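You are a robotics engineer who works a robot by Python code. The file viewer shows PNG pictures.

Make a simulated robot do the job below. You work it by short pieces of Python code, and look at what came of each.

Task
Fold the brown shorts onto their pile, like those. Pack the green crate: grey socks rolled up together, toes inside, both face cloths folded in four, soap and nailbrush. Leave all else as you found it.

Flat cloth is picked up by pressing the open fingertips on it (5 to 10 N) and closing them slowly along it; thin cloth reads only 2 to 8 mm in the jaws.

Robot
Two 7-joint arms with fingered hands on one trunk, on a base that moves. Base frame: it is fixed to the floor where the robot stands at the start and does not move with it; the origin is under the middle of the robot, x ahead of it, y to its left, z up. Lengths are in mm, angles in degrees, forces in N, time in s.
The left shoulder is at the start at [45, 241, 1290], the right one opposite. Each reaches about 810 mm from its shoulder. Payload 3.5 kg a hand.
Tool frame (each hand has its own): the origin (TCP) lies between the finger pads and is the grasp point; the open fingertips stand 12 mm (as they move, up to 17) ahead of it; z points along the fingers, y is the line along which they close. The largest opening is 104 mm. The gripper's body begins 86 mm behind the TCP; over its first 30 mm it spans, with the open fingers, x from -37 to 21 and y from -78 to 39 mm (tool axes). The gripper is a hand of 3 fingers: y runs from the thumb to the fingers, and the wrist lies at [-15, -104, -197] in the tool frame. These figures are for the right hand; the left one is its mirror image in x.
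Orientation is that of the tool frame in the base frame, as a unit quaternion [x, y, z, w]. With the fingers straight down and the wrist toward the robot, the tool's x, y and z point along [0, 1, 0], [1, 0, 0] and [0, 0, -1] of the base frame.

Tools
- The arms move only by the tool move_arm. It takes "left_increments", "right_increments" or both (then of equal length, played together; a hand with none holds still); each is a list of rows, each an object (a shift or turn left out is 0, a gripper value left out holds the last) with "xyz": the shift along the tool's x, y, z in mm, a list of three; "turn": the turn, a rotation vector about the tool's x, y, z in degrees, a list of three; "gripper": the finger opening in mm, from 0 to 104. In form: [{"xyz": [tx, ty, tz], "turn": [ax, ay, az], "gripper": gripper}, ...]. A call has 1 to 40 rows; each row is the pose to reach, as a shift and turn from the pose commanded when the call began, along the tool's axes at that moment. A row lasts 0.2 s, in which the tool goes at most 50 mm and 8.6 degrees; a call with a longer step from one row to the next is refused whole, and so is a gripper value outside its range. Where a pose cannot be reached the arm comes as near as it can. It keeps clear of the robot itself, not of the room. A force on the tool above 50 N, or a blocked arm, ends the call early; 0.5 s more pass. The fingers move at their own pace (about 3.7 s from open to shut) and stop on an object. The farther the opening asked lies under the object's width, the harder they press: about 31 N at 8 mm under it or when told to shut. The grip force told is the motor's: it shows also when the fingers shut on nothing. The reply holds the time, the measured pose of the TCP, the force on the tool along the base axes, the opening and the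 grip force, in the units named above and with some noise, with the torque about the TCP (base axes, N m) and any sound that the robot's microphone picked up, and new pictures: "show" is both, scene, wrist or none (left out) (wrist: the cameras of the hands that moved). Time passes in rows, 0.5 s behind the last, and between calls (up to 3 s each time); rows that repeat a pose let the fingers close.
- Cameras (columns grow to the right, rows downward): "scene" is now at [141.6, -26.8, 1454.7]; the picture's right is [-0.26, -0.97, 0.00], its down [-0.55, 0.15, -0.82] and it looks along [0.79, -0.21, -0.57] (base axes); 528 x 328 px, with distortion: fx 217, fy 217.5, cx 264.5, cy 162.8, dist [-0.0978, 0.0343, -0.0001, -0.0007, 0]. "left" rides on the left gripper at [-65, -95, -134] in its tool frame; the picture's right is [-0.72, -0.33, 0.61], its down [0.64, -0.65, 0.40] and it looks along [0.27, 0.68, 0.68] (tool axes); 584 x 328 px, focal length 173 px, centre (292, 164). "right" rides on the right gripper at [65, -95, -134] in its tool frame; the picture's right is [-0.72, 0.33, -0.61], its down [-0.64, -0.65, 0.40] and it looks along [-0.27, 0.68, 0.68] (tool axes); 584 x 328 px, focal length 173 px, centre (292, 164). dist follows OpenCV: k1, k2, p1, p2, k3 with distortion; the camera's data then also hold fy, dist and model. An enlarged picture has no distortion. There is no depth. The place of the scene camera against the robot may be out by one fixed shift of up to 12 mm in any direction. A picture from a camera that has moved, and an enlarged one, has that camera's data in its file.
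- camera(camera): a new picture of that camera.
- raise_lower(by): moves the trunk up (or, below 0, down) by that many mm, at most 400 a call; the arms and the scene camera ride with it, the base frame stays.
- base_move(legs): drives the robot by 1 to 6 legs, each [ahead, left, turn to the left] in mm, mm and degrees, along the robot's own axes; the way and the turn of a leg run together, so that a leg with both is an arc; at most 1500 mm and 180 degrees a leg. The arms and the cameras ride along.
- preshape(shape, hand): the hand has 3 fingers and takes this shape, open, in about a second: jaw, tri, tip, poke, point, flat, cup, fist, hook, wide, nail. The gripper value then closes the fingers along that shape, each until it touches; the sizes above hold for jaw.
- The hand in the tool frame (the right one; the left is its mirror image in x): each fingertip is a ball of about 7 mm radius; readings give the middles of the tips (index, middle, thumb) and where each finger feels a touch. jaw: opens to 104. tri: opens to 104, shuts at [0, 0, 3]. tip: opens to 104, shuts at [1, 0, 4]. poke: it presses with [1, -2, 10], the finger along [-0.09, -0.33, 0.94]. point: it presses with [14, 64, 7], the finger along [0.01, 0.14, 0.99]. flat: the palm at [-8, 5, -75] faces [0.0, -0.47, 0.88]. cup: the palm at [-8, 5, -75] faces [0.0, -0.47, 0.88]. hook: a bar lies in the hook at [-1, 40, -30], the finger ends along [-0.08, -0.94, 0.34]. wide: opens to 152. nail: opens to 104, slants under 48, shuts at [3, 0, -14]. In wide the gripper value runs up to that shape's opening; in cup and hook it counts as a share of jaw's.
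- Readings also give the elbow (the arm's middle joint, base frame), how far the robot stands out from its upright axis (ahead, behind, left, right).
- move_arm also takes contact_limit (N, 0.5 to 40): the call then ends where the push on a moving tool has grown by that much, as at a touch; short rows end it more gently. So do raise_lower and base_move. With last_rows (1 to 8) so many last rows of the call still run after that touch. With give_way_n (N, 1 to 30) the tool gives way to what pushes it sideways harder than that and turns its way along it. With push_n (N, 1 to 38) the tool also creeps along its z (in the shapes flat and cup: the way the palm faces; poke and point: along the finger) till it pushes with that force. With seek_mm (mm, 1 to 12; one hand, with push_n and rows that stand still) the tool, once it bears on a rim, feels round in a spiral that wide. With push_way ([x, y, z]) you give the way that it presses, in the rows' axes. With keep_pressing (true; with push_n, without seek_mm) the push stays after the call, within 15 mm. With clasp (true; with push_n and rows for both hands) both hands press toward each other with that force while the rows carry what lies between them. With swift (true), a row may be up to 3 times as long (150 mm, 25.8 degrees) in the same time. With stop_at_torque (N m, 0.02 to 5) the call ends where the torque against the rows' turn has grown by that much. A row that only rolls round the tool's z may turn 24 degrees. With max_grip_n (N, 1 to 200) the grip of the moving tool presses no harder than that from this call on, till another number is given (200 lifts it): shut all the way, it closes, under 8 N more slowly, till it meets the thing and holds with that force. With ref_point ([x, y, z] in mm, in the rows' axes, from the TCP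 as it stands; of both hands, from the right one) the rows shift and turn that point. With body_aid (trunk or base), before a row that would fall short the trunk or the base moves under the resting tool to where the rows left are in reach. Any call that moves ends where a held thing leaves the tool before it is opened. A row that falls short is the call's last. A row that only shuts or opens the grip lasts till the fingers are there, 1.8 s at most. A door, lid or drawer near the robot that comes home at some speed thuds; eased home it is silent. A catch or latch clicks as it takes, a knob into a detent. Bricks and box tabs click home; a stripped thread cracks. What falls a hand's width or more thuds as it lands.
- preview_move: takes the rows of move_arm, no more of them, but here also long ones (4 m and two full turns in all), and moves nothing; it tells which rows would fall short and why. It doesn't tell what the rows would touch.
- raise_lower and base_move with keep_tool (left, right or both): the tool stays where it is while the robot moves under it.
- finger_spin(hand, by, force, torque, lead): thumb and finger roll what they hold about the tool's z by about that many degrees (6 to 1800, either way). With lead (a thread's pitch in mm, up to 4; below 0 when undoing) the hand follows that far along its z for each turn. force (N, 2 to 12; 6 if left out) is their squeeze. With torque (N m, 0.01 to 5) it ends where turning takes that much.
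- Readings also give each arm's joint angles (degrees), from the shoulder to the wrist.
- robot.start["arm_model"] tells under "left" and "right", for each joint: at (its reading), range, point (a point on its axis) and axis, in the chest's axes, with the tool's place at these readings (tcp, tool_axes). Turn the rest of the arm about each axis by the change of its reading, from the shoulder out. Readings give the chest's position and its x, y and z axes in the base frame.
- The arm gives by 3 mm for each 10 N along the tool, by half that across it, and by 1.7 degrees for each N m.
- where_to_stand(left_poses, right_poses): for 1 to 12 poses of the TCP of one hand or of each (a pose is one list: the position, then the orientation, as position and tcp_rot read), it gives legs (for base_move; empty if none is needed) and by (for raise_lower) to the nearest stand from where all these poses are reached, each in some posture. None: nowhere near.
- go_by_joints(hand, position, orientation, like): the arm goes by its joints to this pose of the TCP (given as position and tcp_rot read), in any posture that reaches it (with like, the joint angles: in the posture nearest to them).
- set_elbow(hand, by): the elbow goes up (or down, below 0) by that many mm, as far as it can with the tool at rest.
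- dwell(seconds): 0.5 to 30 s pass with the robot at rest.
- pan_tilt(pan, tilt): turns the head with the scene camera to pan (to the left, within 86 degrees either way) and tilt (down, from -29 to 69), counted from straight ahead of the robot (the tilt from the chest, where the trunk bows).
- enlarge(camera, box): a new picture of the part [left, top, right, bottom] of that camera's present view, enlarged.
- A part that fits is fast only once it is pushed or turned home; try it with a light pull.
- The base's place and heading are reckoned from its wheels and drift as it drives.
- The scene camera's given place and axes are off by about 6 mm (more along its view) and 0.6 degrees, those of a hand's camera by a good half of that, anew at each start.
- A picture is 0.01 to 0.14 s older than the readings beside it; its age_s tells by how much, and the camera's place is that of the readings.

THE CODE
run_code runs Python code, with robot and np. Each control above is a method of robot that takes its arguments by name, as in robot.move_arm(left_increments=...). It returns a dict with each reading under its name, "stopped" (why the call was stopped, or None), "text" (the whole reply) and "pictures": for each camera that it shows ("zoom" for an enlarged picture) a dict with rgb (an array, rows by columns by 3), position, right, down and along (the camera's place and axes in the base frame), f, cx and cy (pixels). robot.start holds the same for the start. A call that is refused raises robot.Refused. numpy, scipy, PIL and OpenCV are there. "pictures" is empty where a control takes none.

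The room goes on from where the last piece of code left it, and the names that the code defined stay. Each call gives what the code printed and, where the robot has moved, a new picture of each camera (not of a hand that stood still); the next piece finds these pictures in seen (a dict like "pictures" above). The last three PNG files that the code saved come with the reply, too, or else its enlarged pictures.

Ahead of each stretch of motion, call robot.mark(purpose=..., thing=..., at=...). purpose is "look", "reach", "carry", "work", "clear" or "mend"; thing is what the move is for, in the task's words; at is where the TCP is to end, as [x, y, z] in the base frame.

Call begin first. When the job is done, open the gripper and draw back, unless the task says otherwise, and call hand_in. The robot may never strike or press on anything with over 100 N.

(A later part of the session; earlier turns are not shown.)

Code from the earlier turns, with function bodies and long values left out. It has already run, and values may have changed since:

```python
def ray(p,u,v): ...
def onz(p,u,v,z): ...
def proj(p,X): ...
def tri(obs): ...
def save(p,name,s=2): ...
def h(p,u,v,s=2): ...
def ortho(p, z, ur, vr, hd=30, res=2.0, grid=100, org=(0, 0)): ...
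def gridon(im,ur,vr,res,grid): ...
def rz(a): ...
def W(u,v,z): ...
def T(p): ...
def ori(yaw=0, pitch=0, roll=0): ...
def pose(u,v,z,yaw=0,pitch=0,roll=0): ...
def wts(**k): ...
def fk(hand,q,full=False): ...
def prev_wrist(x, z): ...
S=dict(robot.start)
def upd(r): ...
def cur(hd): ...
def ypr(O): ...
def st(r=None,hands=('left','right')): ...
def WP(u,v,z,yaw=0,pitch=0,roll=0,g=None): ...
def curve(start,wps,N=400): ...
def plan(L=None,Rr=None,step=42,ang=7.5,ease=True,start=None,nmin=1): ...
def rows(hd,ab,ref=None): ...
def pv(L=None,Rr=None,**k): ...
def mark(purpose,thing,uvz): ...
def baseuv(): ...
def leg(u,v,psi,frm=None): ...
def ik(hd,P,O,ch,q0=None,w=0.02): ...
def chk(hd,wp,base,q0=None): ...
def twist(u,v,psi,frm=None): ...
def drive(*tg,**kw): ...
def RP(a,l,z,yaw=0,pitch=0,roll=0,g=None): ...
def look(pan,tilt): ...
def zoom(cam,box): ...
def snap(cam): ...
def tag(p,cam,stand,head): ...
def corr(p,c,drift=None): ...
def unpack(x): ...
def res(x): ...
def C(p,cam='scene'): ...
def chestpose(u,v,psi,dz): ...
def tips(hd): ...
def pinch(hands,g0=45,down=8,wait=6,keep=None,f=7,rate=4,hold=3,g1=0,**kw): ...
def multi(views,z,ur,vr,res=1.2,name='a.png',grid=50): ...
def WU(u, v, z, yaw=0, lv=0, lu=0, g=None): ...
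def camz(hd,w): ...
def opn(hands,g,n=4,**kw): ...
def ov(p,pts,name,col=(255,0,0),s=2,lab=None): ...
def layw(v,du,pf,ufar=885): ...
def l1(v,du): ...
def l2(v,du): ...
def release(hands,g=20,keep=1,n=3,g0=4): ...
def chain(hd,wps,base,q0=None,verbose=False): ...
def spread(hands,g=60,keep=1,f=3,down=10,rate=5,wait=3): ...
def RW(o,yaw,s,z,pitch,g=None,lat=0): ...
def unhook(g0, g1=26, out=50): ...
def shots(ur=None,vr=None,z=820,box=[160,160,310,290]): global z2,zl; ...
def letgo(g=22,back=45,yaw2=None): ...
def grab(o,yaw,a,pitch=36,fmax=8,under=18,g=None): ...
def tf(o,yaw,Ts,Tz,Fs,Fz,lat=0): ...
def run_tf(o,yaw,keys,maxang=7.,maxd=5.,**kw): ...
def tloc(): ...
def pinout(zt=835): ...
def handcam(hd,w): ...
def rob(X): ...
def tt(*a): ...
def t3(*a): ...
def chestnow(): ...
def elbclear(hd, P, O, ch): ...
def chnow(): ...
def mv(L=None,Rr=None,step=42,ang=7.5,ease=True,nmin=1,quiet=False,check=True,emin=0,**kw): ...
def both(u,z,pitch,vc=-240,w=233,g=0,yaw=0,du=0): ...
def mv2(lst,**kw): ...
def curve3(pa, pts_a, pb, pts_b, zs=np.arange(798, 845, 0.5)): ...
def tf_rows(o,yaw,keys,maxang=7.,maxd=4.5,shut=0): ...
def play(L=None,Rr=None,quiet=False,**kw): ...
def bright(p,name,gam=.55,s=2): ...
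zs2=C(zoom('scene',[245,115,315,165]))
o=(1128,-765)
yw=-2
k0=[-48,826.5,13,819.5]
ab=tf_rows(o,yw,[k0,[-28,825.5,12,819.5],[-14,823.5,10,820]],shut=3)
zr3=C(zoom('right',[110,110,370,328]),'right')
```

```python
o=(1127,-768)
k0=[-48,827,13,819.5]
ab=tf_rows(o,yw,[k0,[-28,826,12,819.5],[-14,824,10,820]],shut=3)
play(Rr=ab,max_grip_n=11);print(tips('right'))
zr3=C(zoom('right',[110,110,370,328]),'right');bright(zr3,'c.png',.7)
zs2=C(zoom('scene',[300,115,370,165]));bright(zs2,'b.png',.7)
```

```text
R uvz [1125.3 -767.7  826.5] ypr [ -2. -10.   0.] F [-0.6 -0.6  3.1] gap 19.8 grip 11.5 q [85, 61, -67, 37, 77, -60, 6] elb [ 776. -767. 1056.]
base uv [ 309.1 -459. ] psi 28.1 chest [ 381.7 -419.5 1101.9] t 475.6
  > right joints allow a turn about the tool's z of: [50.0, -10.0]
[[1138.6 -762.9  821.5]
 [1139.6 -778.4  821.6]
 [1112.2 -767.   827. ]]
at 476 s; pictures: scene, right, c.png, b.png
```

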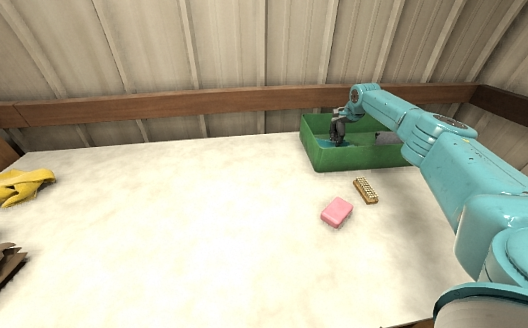

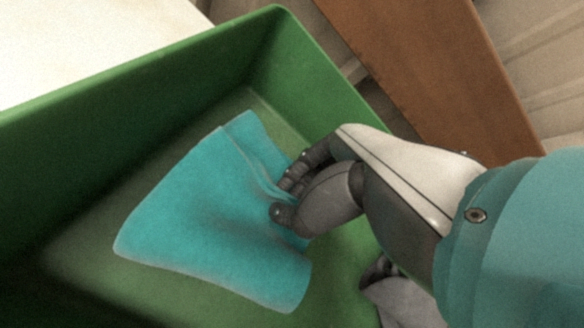

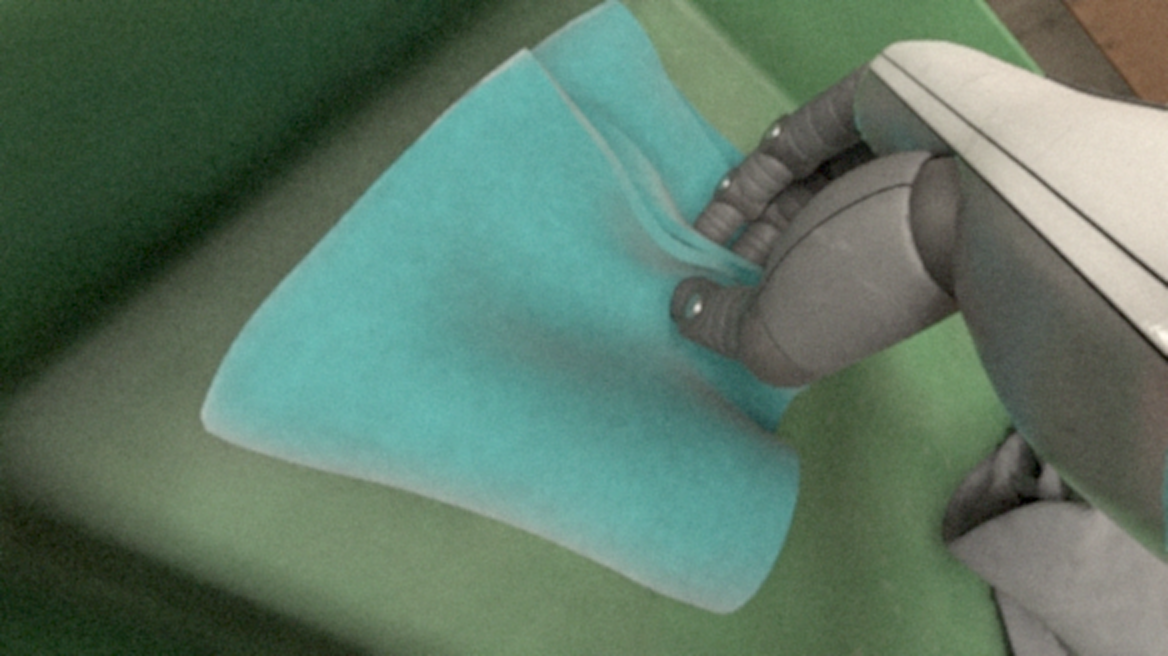

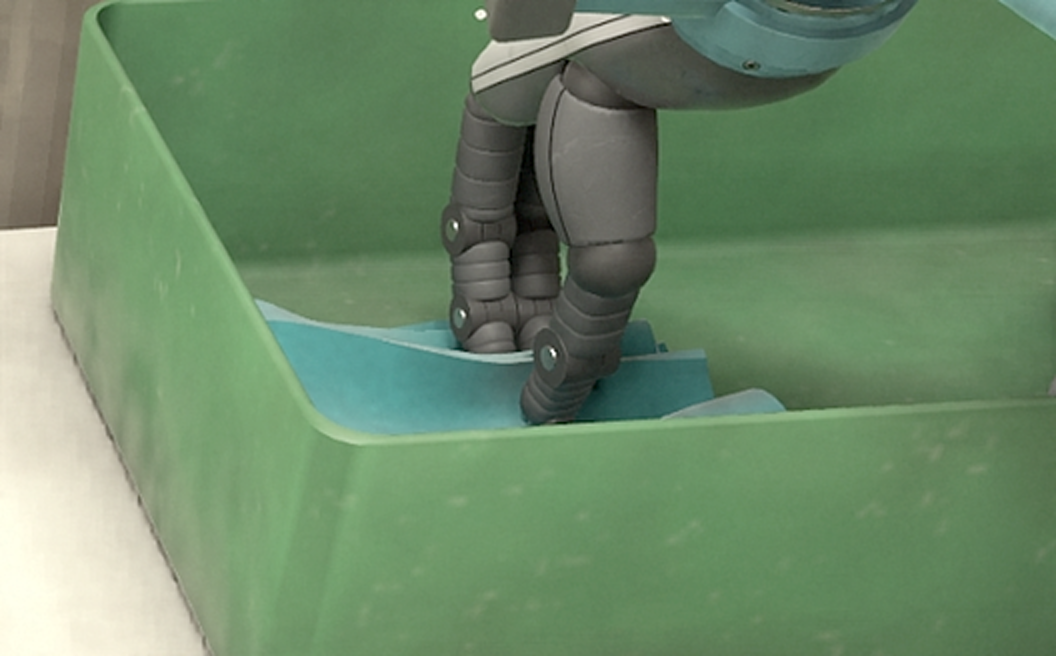

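```python
ab=[RW(o,yw,s,z,pt,g) for s,z,pt,g in [(-1,828,-9,24),(0,831,-8,27),(1,835,-6,28),(1,838,-5,28),(1,838,-5,28)]]
play(Rr=ab);print(tips('right'))
zr3=C(zoom('right',[110,110,370,328]),'right');bright(zr3,'c.png',.7)
zs2=C(zoom('scene',[305,125,365,160]));bright(zs2,'b.png',.7)
```

```text
R uvz [1128.4 -768.   836.9] ypr [-2. -5. -0.] F [ 1.  -0.3  0.1] gap 27.6 grip 0.1 q [83, 66, -67, 48, 74, -57, 12] elb [ 762. -790. 1057.]
base uv [ 309.1 -459. ] psi 28.1 chest [ 382.1 -419.6 1101.9] t 476.8
  > right joints allow a turn about the tool's z of: [60.0, -20.0]
[[1149.6 -763.5  831. ]
 [1148.2 -779.2  831.4]
 [1104.8 -767.7  835. ]]
at 477 s; pictures: scene, right, c.png, b.png
```

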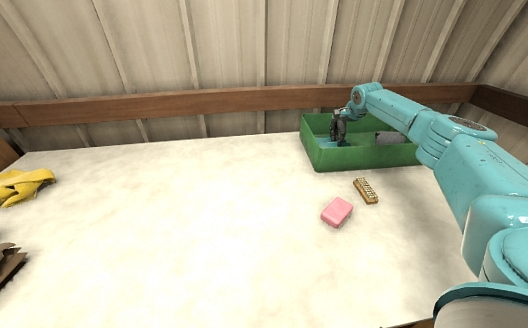

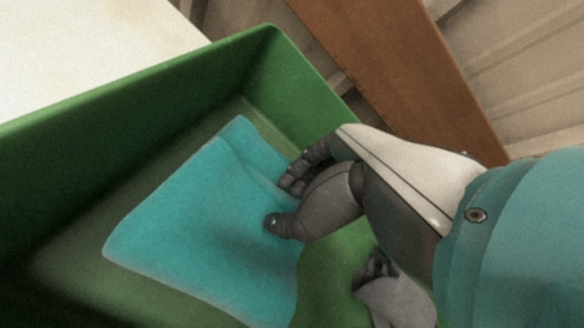

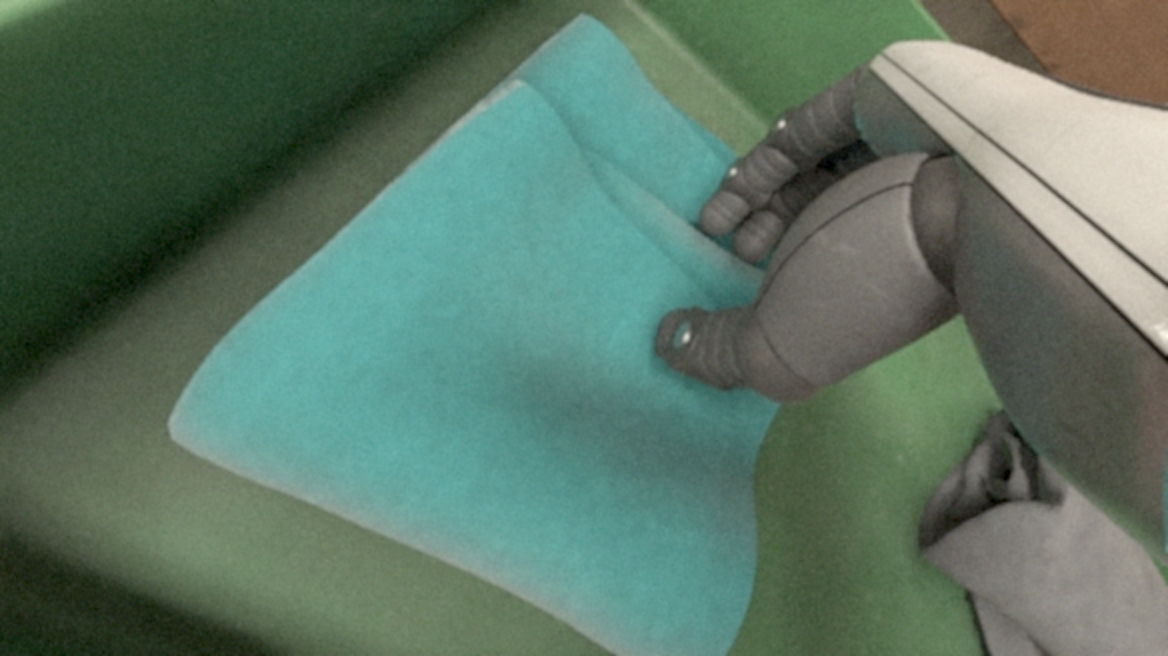

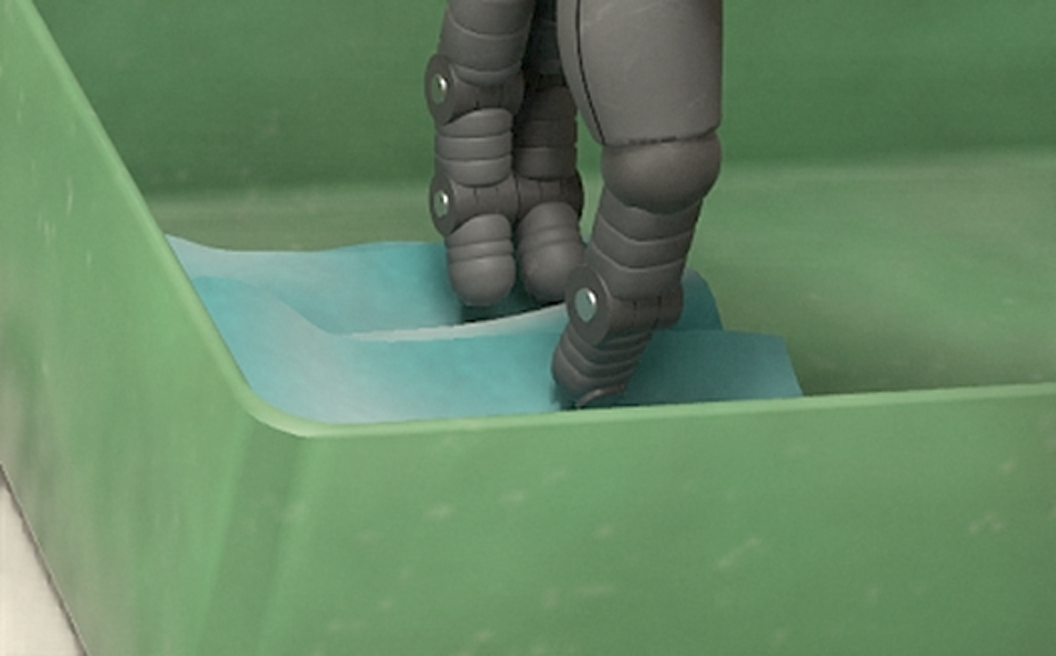

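```python
zr4=C(zoom('right',[230,150,310,215]),'right');bright(zr4,'c.png',.7)
Z=np.arange(805,850,.5)
print('L3',curve3(zr3,[(620,168),(660,198),(700,230),(740,258)],zs2,[(330,334),(400,331),(460,324),(520,313),(560,306)],zs=Z))
print('L4',curve3(zr3,[(615,200),(650,238),(690,272),(718,300)],zs2,[(330,335),(400,341),(460,338),(520,335),(560,333),(700,332),(785,337)],zs=Z))
print('L2',curve3(zr3,[(640,70),(680,110),(720,142)],zs2,[(170,237),(230,250),(300,252),(370,244),(440,242)],zs=Z))
print('fold',T(onz(*h(zr3,172,430),815)),T(onz(*h(zr3,560,620),818)))
```

```text
L3 [[1145.2 -725.1  820.    20.2]
 [1151.5 -745.8  810.     0.3]
 [1150.5 -766.2  811.     0.2]
 [1149.8 -785.8  814.     0.3]]
L4 [[1132.4 -729.4  823.     0.4]
 [1129.1 -746.7  822.5    0.3]
 [1127.5 -765.4  823.     0.2]
 [1124.5 -779.1  824.5    0.5]]
L2 [[1187.7 -709.9  817.5    4.4]
 [1195.  -734.3  806.     0.1]
 [1196.8 -757.7  805.     2.3]]
fold [1034.5 -681.4  815. ] [1031.8 -777.7  818. ]
at 477 s; pictures: c.png
```

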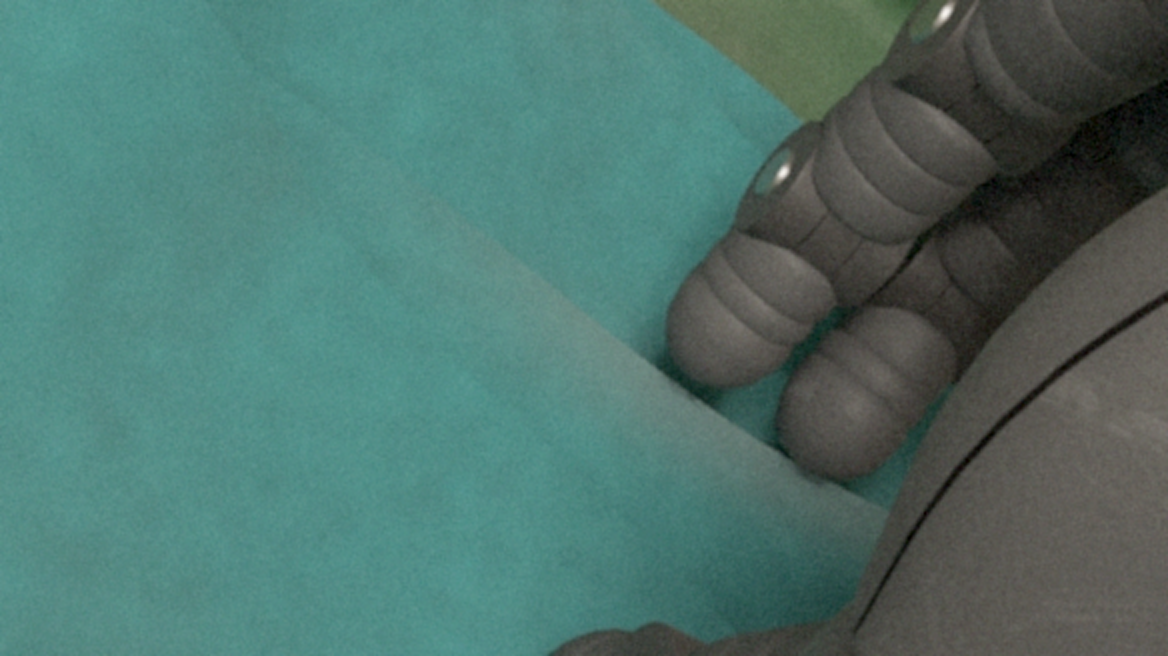

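```python
mark('mend','teal face cloth',(1135,-768,838))
o=(1100,-768)
def th(s,z,g=56,pitch=3):
    d=g+14;return tf(o,yw,s,z,s+d*np.cos(np.radians(pitch)),z+d*np.sin(np.radians(pitch)))
mv(Rr=[th(0,856,40),th(-45,858),th(-50,838)],step=26,quiet=True)
print(tips('right'),T(S['right_wrist_force']))
zr3=C(zoom('right',[110,110,370,328]),'right');bright(zr3,'a.png',.7)
play(Rr=[th(s,z) for s,z in [(-44,837),(-36,836.5),(-28,836),(-20,835),(-12,834),(-4,832.5),(2,831.5)]]);print(tips('right'))
zr3=C(zoom('right',[110,110,370,328]),'right');bright(zr3,'c.png',.7)
zs2=C(zoom('scene',[305,125,365,160]));bright(zs2,'b.png',.7)
```

```text
[[1120.2 -763.   840.5]
 [1119.  -780.   841.5]
 [1049.6 -767.9  838.7]] [-0.  -0.1  1.2]
R uvz [1136.  -768.4  837.7] ypr [-2.  3.  0.] F [-1.3 -0.4  0.8] gap 55.6 grip 0.1 q [77, 71, -66, 57, 70, -47, 20] elb [ 744. -813. 1055.]
base uv [ 309.1 -459. ] psi 28.1 chest [ 381.8 -419.6 1101.9] t 480.2
  > right joints allow a turn about the tool's z of: [70.0, -30.0]
[[1171.5 -763.3  835.1]
 [1170.3 -780.3  836.1]
 [1100.5 -767.1  832.1]]
at 480 s; pictures: scene, right, a.png, c.png, b.png
```

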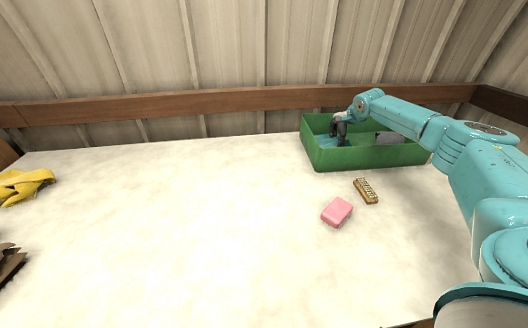

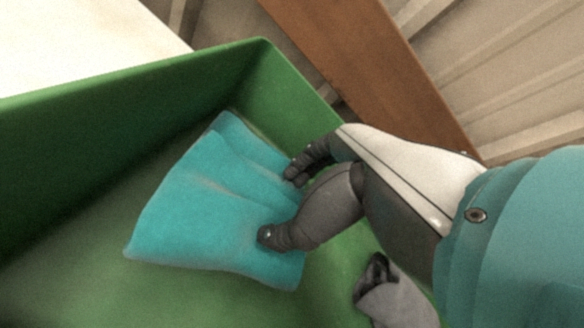

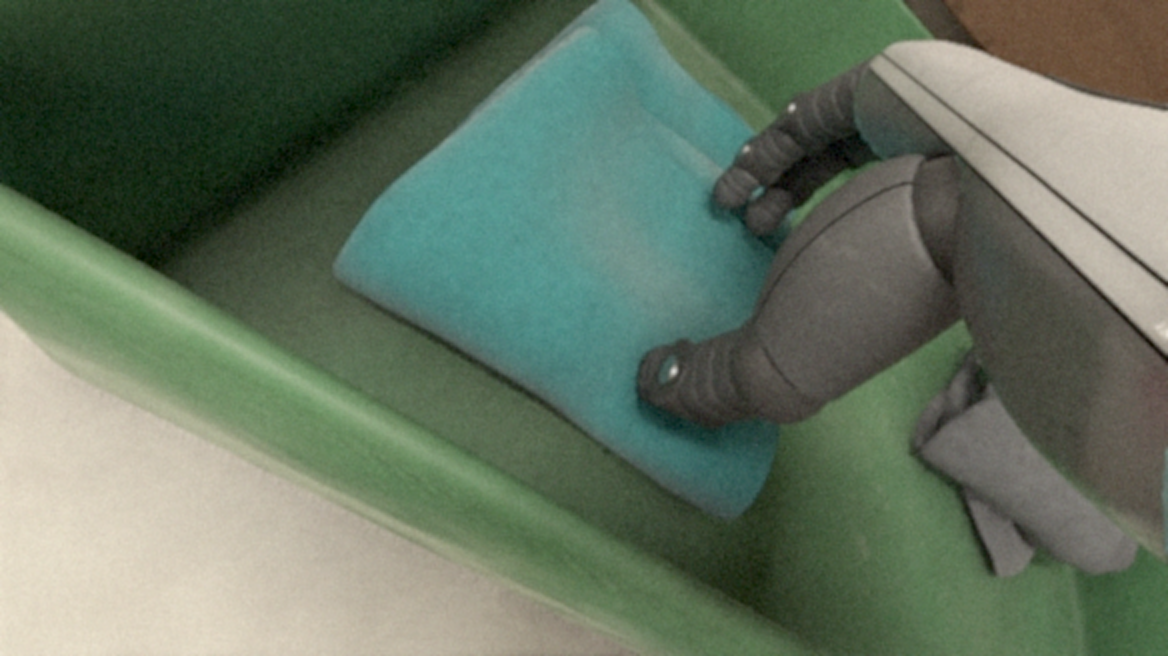

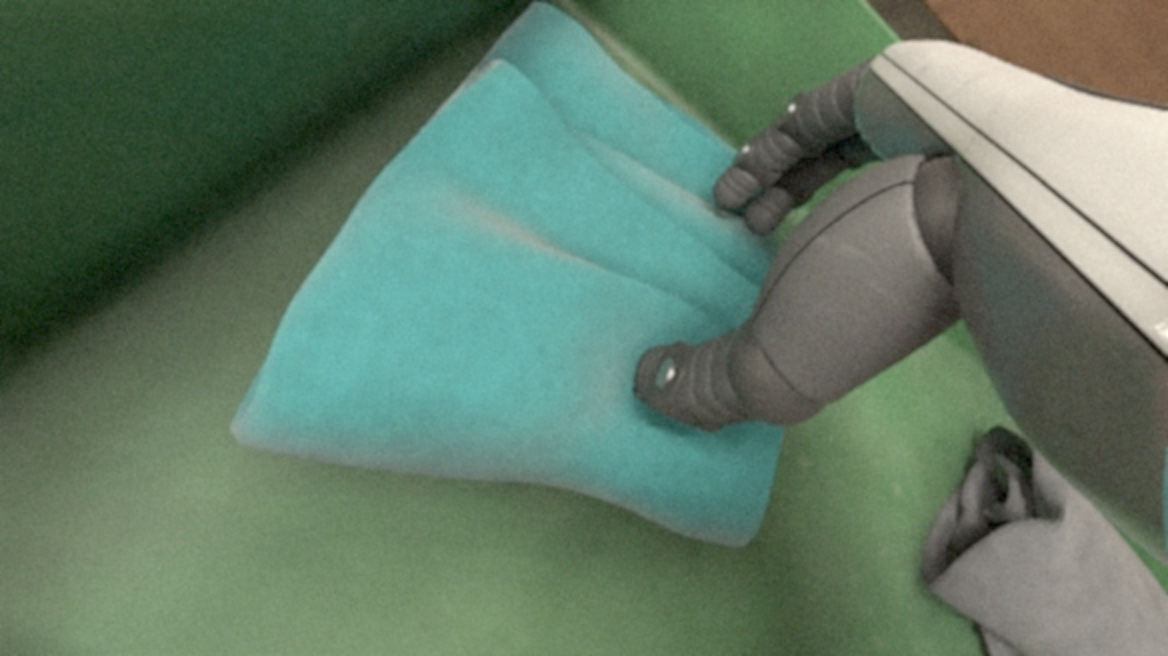

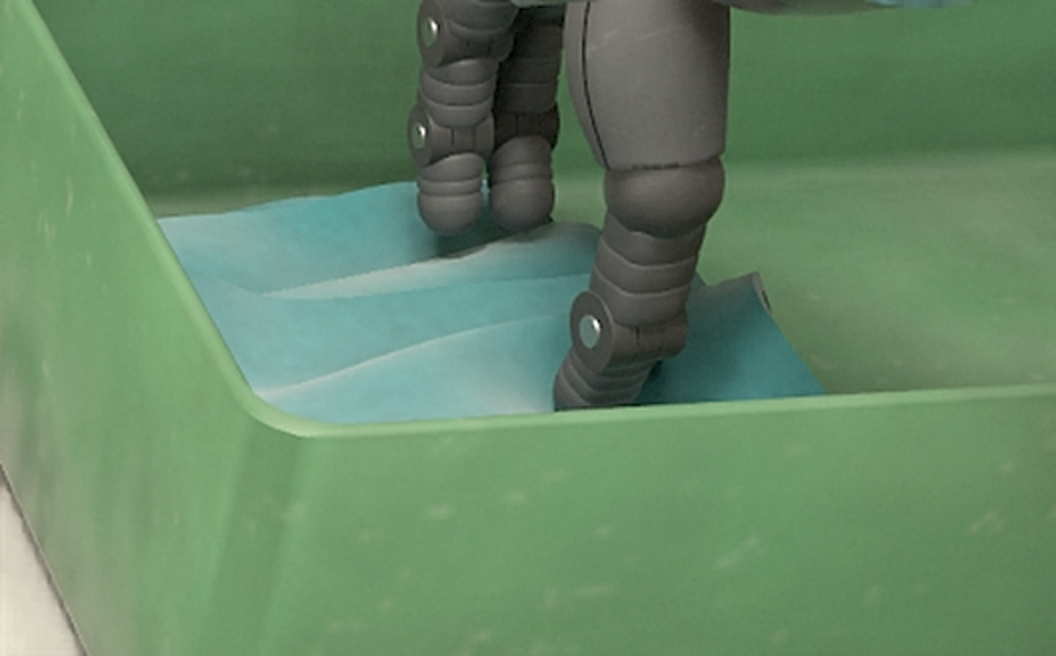

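```python
mark('mend','teal face cloth',(1122,-768,831))
ab=tf_rows(o,yw,[[1,832,71,835.5],[1,832,88,834],[1,831.5,88,825.5],[4,830.5,60,825],[9,829.5,32,825.5]],shut=3)
play(Rr=ab,max_grip_n=11);print(tips('right'))
zr3=C(zoom('right',[110,110,370,328]),'right');bright(zr3,'c.png',.7)
zs2=C(zoom('scene',[305,125,365,160]));bright(zs2,'b.png',.7)
```

```text
R uvz [1121.8 -769.4  830.6] ypr [ -2. -10.   0.] F [ 1.6 -0.4  2.5] gap 10.1 grip 11.4 q [84, 62, -64, 40, 75, -61, 6] elb [ 772. -773. 1055.]
base uv [ 309.1 -459. ] psi 28.1 chest [ 381.9 -419.5 1101.9] t 485.5
  > right joints allow a turn about the tool's z of: [50.0, -10.0]
[[1131.7 -764.2  824.7]
 [1132.3 -780.9  824.8]
 [1103.9 -769.8  830.6]]
at 486 s; pictures: scene, right, c.png, b.png
```

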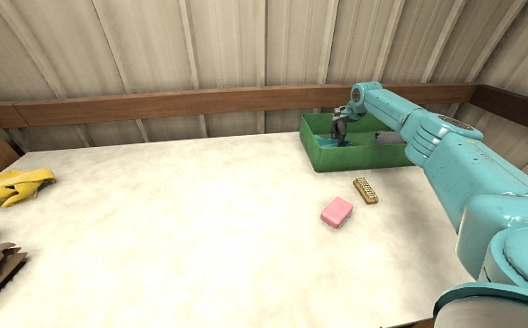

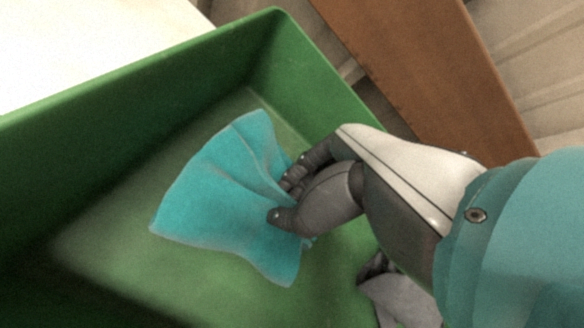

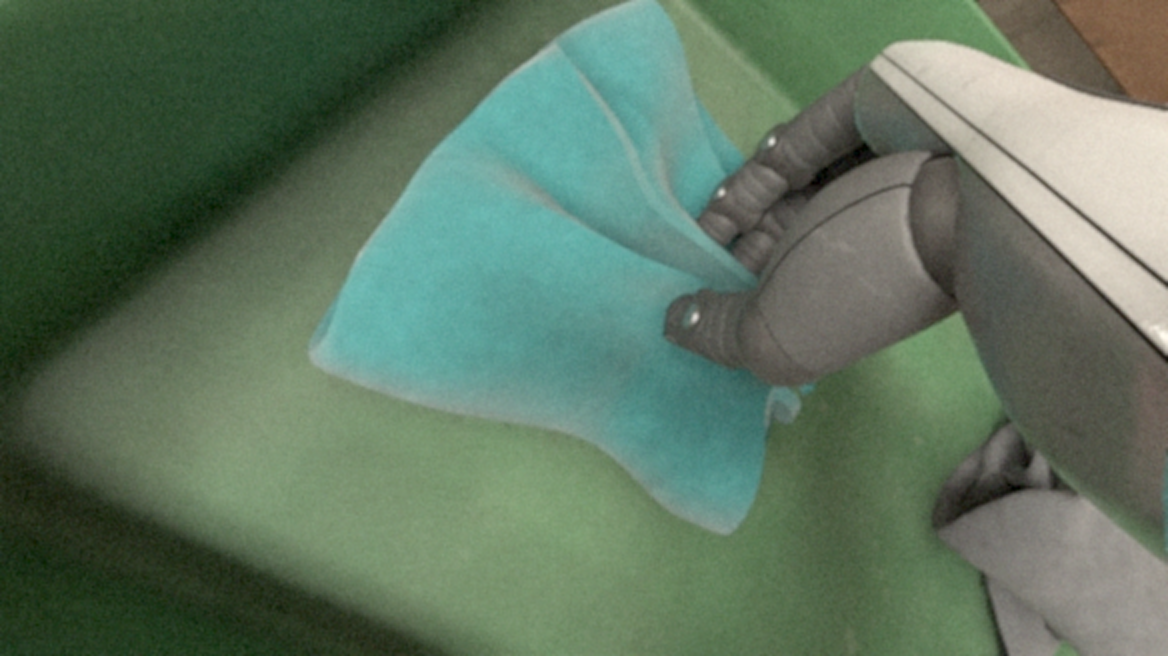

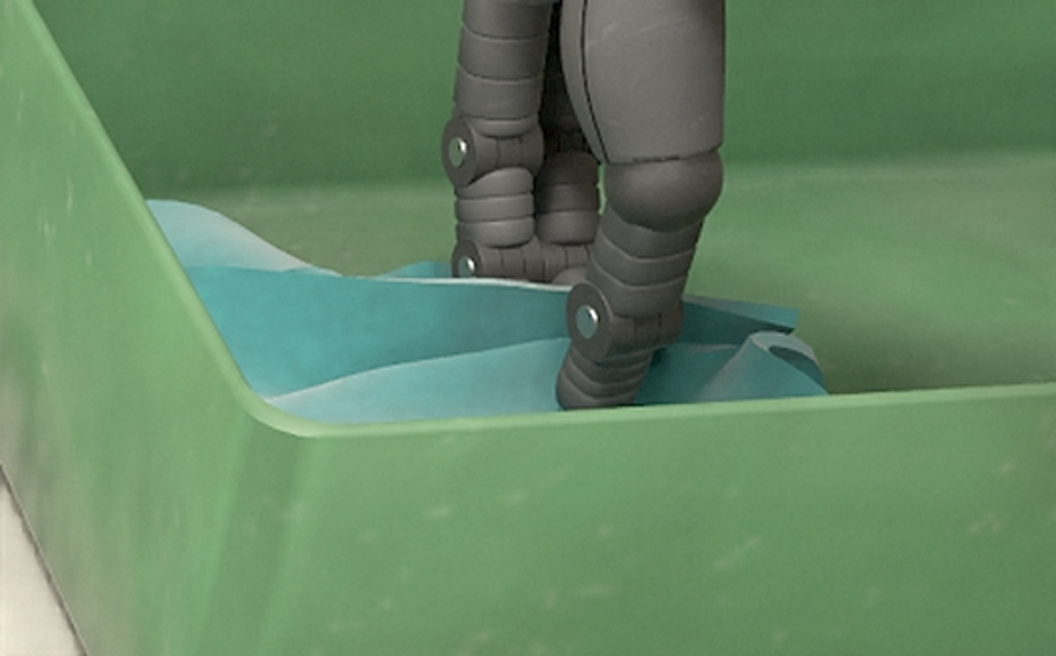

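```python
mv(Rr=[WP(1118,-768,872,-2,-4,0,0)],step=18)
zr3=C(zoom('right',[110,110,370,328]),'right');bright(zr3,'c.png',.7)
zs2=C(zoom('scene',[300,112,370,160]));bright(zs2,'b.png',.7)
```

```text
R uvz [1118.5 -767.3  871.5] ypr [-2. -4. -0.] F [ 0.4 -0.5 -0.1] gap 9.4 grip 10.8 q [86, 71, -68, 56, 74, -60, 16] elb [ 750. -808. 1072.]
base uv [ 309.1 -459. ] psi 28.1 chest [ 381.9 -419.8 1102.2] t 486.7
  > right joints allow a turn about the tool's z of: [70.0, -30.0]
at 487 s; pictures: scene, right, c.png, b.png
```

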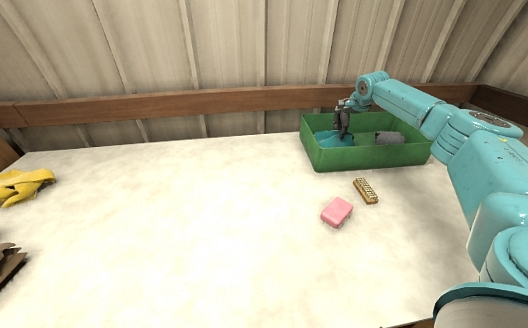

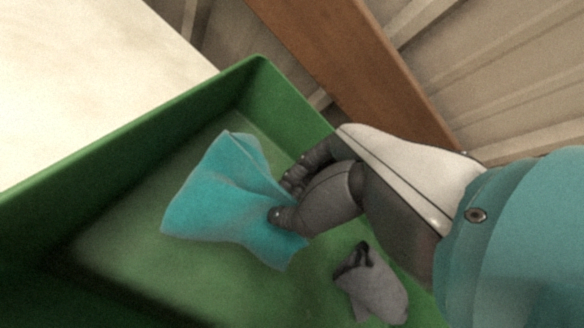

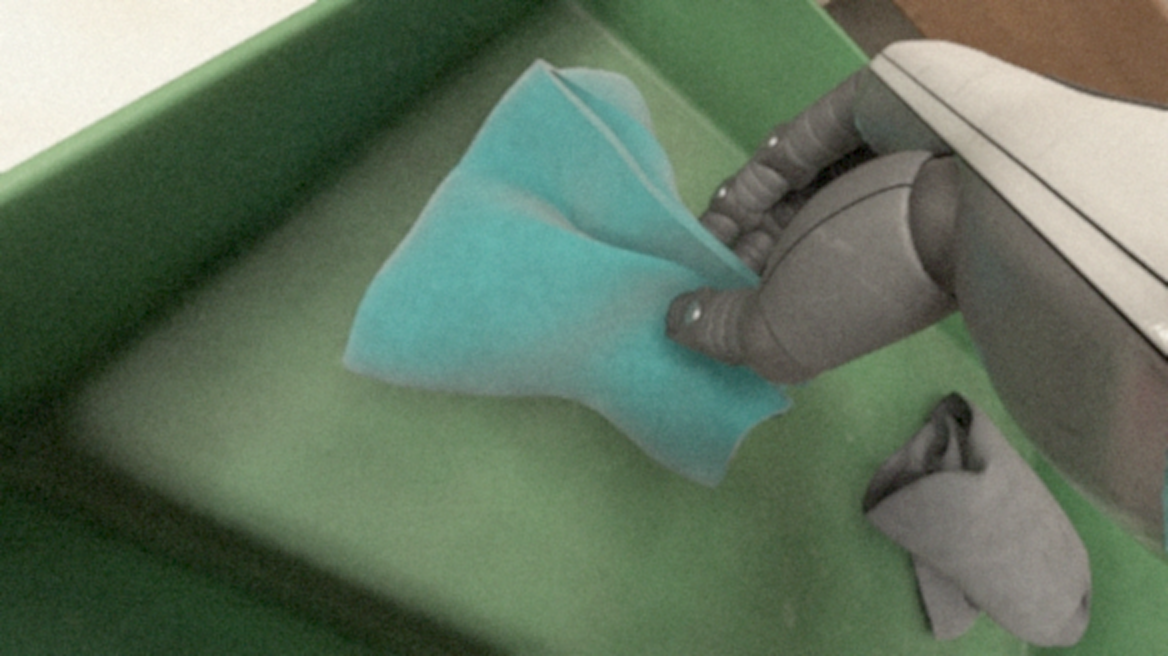

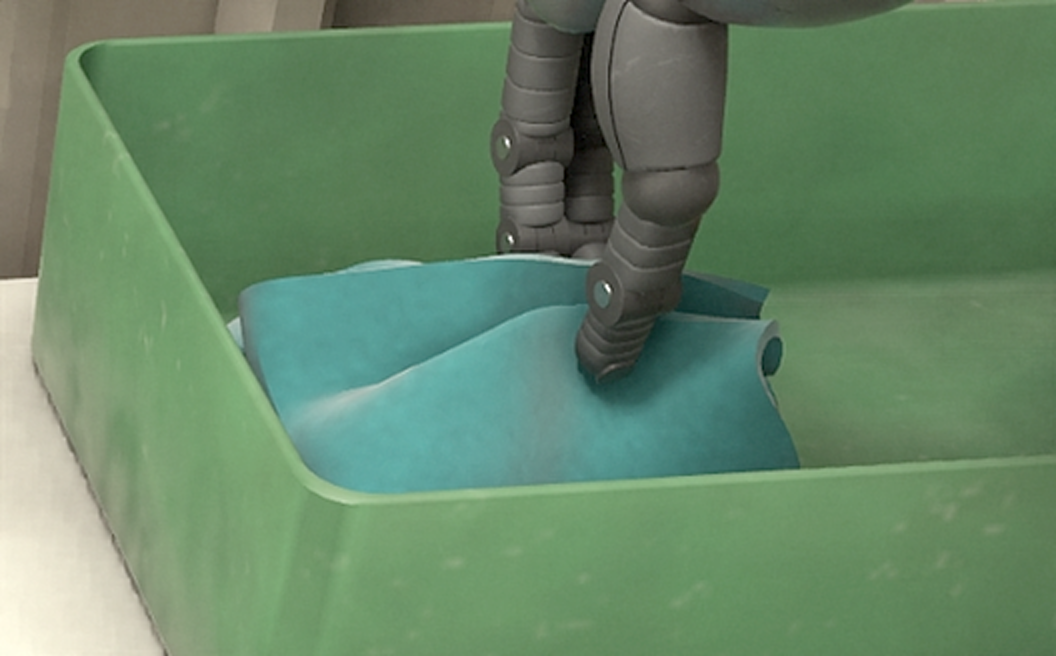

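```python
mark('mend','teal face cloth',(790,-450,1030))
mv(Rr=[WP(1105,-765,960,-2,0,0,0),WP(1020,-720,1000,20,0,0,0),WP(850,-480,960,85,0,0,0)],L=[WP(630,-45,912,18,5,0,33),WP(650,-60,915,5,5,0,36),WP(680,-70,920,-20,5,0,40)],step=40,ang=8)
r=upd(robot.raise_lower(by=80))
r=drive((315,-270,0))
p=C(look(0,45));save(p,'a.png')
```

```text
L uvz [679.7 -70.3 920.1] ypr [-20.   5.   0.] F [-0.3  0.1 -0.4] gap 37.7 grip 0.0 q [80, 58, -60, 120, 77, -64, 11] elb [ 324.   97. 1040.]
R uvz [ 849.9 -479.9  959.1] ypr [85. -0.  0.] F [-0.1 -0.3  0.1] gap 8.8 grip 11.3 q [93, 76, -66, 118, 104, -68, -16] elb [ 735. -829. 1091.]
base uv [ 309.  -459.1] psi 28.1 chest [ 382.1 -419.7 1101.6] t 490.2
  > left joints allow a turn about the tool's z of: [180.0, -150.0]
  > right joints allow a turn about the tool's z of: [170.0, -170.0]
L uvz [824.7 -96.4 999.7] ypr [-48.   5.  -0.] F [ 0.5 -0.1  0. ] gap 37.7 grip 0.1 q [65, 49, -45, 113, 74, -72, 4] elb [ 576.  189. 1079.]
R uvz [ 784.5 -538.  1039.1] ypr [57. -0. -0.] F [-0.4 -0.   0. ] gap 8.6 grip 11.7 q [66, 65, -38, 111, 95, -80, -16] elb [ 528. -772. 1120.]
base uv [ 313.9 -261.6] psi 0.3 chest [ 370.4 -267.5 1181.5] t 494.0
at 496 s; pictures: scene, right, left, a.png
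```

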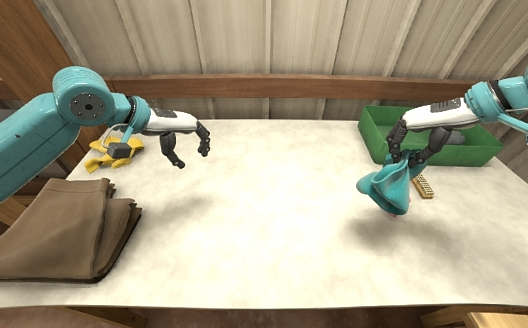

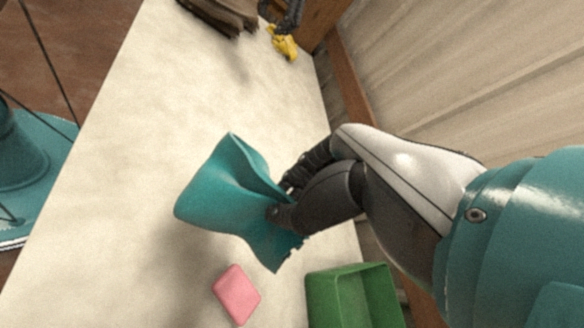

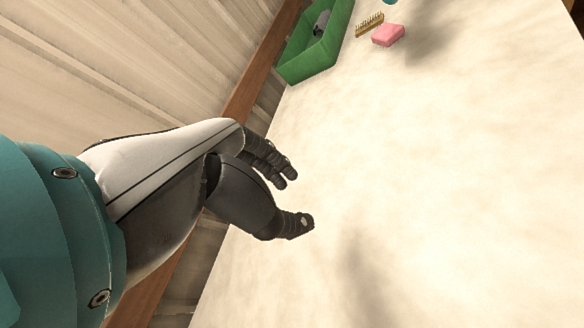

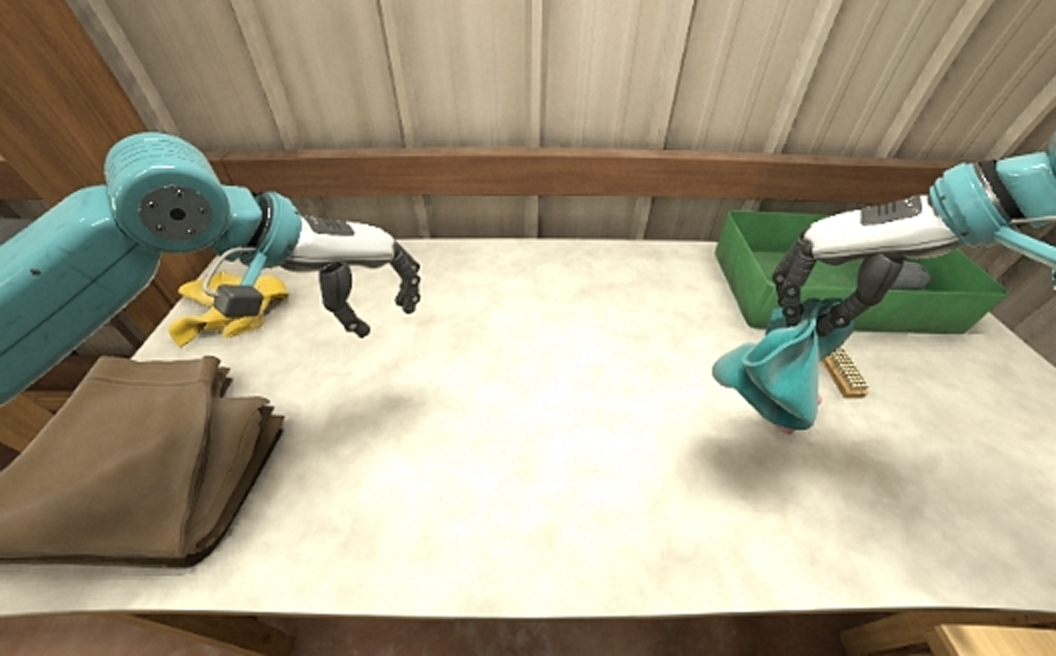

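```python
mark('mend','teal face cloth',(805,-270,832))
o=(805,-270);yw=90
mv(Rr=[WP(800,-400,960,80,0,0,0),RW(o,yw,-25,890,-4,0),RW(o,yw,0,850,-6,0),RW(o,yw,0,830,-6,0)],step=36,quiet=True)
play(Rr=[RW(o,yw,0,830-k*3,-6+k*6,12+k*70) for k in np.linspace(0,1,12)[1:]]+[RW(o,yw,0,827,0,82)],quiet=True)
mv(Rr=[RW(o,yw,0,870,0,82),RW(o,yw,-190,915,8,60)],step=38)
zs=C(zoom('scene',[205,160,325,250]));save(zs,'b.png')
zl=C(zoom('left',[300,30,520,230]),'left');save(zl,'c.png')
multi([zs,zl],818,(700,920),(-400,-140),res=.45,grid=20)
```

```text
R uvz [ 804.9 -462.4  911.1] ypr [90.  9. -0.] F [-0.1 -0.8  1. ] gap 59.8 grip 0.0 q [56, 47, -44, 92, 101, -77, -59] elb [ 569. -714. 1046.]
base uv [ 314.  -261.2] psi 0.3 chest [ 370.2 -267.3 1182.2] t 503.1
  > right joints allow a turn about the tool's z of: [200.0, -130.0]
at 503 s; pictures: scene, right, b.png, c.png, a.png
```

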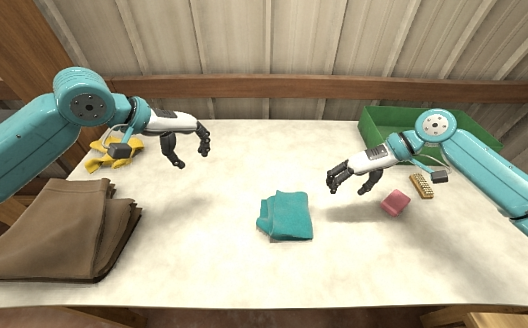

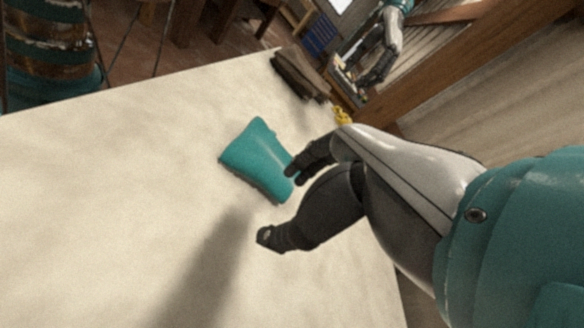

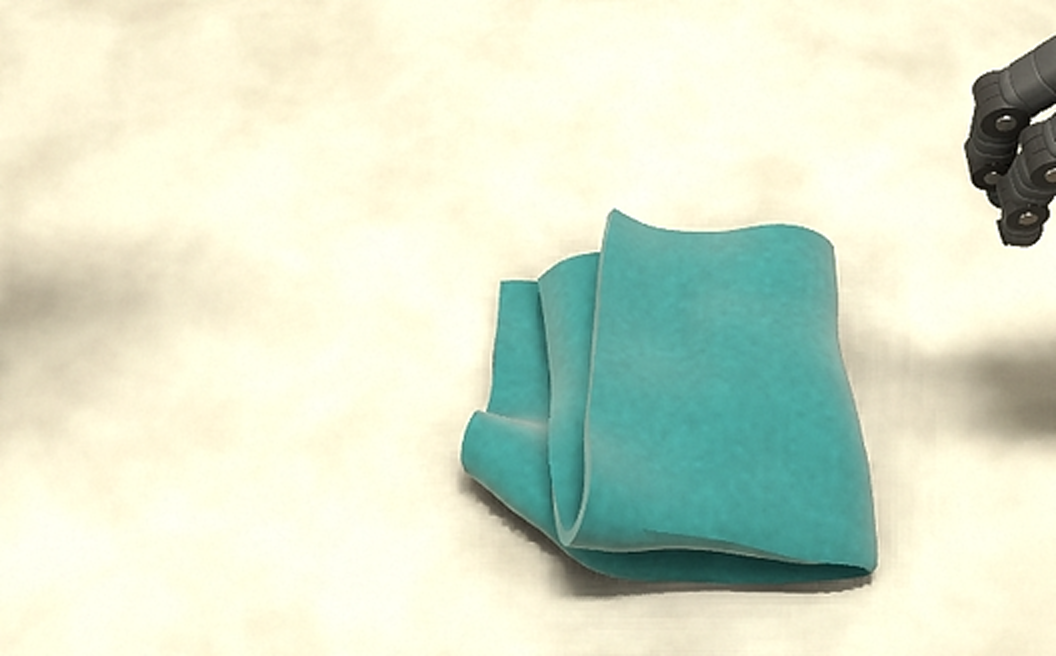

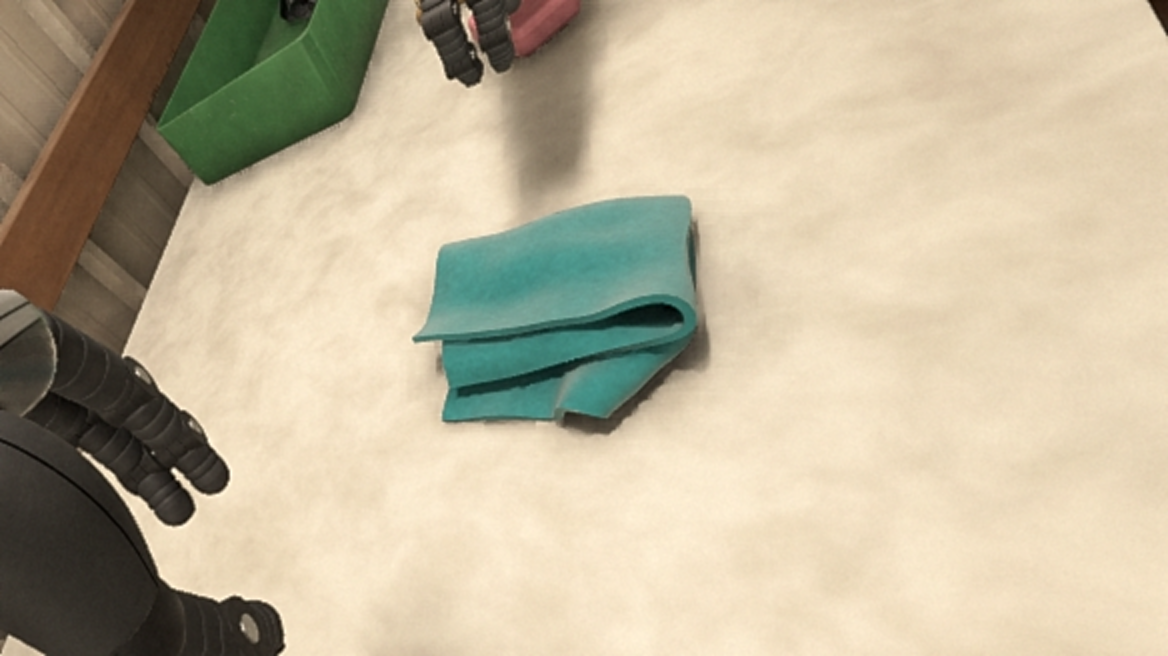

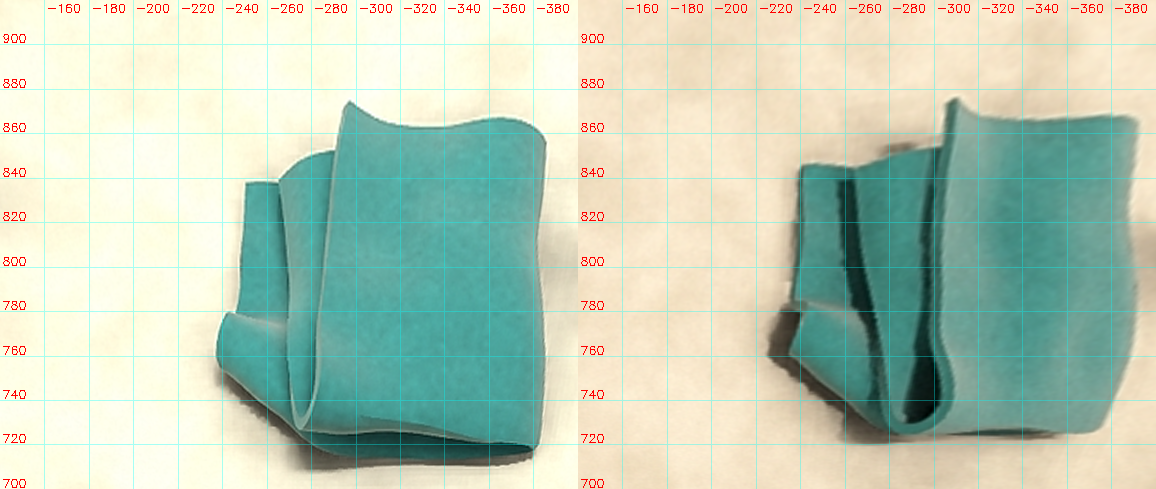

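```python
zs2=C(zoom('scene',[250,183,300,243]));bright(zs2,'b.png',.9)
zl2=C(zoom('left',[365,100,455,175]),'left');bright(zl2,'c.png',.9)
print('L4',t3(h(zs,612,209),h(zl,414,339)),'L3',t3(h(zs,538,281),h(zl,449,387)),'L2',t3(h(zs,501,281),h(zl,443,419)),'tube',t3(h(zs,568,543),h(zl,696,318)))
Z=np.arange(800,860,.5)
print('L4 edge',curve3(zl,[(440,336),(480,332),(540,326)],zs,[(612,209),(600,260),(592,360),(588,440),(584,510)],zs=Z))
print('L3 edge',curve3(zl,[(470,384),(500,378),(550,366)],zs,[(538,281),(548,330),(550,400),(551,480)],zs=Z))
```

```text
L4 (array([ 864.8, -295.6,  832.5]), [1.4, 1.4]) L3 (array([ 844. , -266.2,  813.6]), [2.5, 2.5]) L2 (array([ 851.5, -250.9,  801.2]), [1.4, 1.4]) tube (array([ 722.3, -276.1,  833. ]), [1.8, 1.8])
L4 edge [[ 846.9 -291.9  836.5    0.1]
 [ 821.8 -288.2  838.     0.1]
 [ 789.6 -284.9  838.     0.3]]
L3 edge [[ 832.6 -266.6  816.     0. ]
 [ 815.9 -269.4  814.5    0.1]
 [ 787.9 -269.6  820.     0.1]]
at 503 s; pictures: b.png, c.png
```

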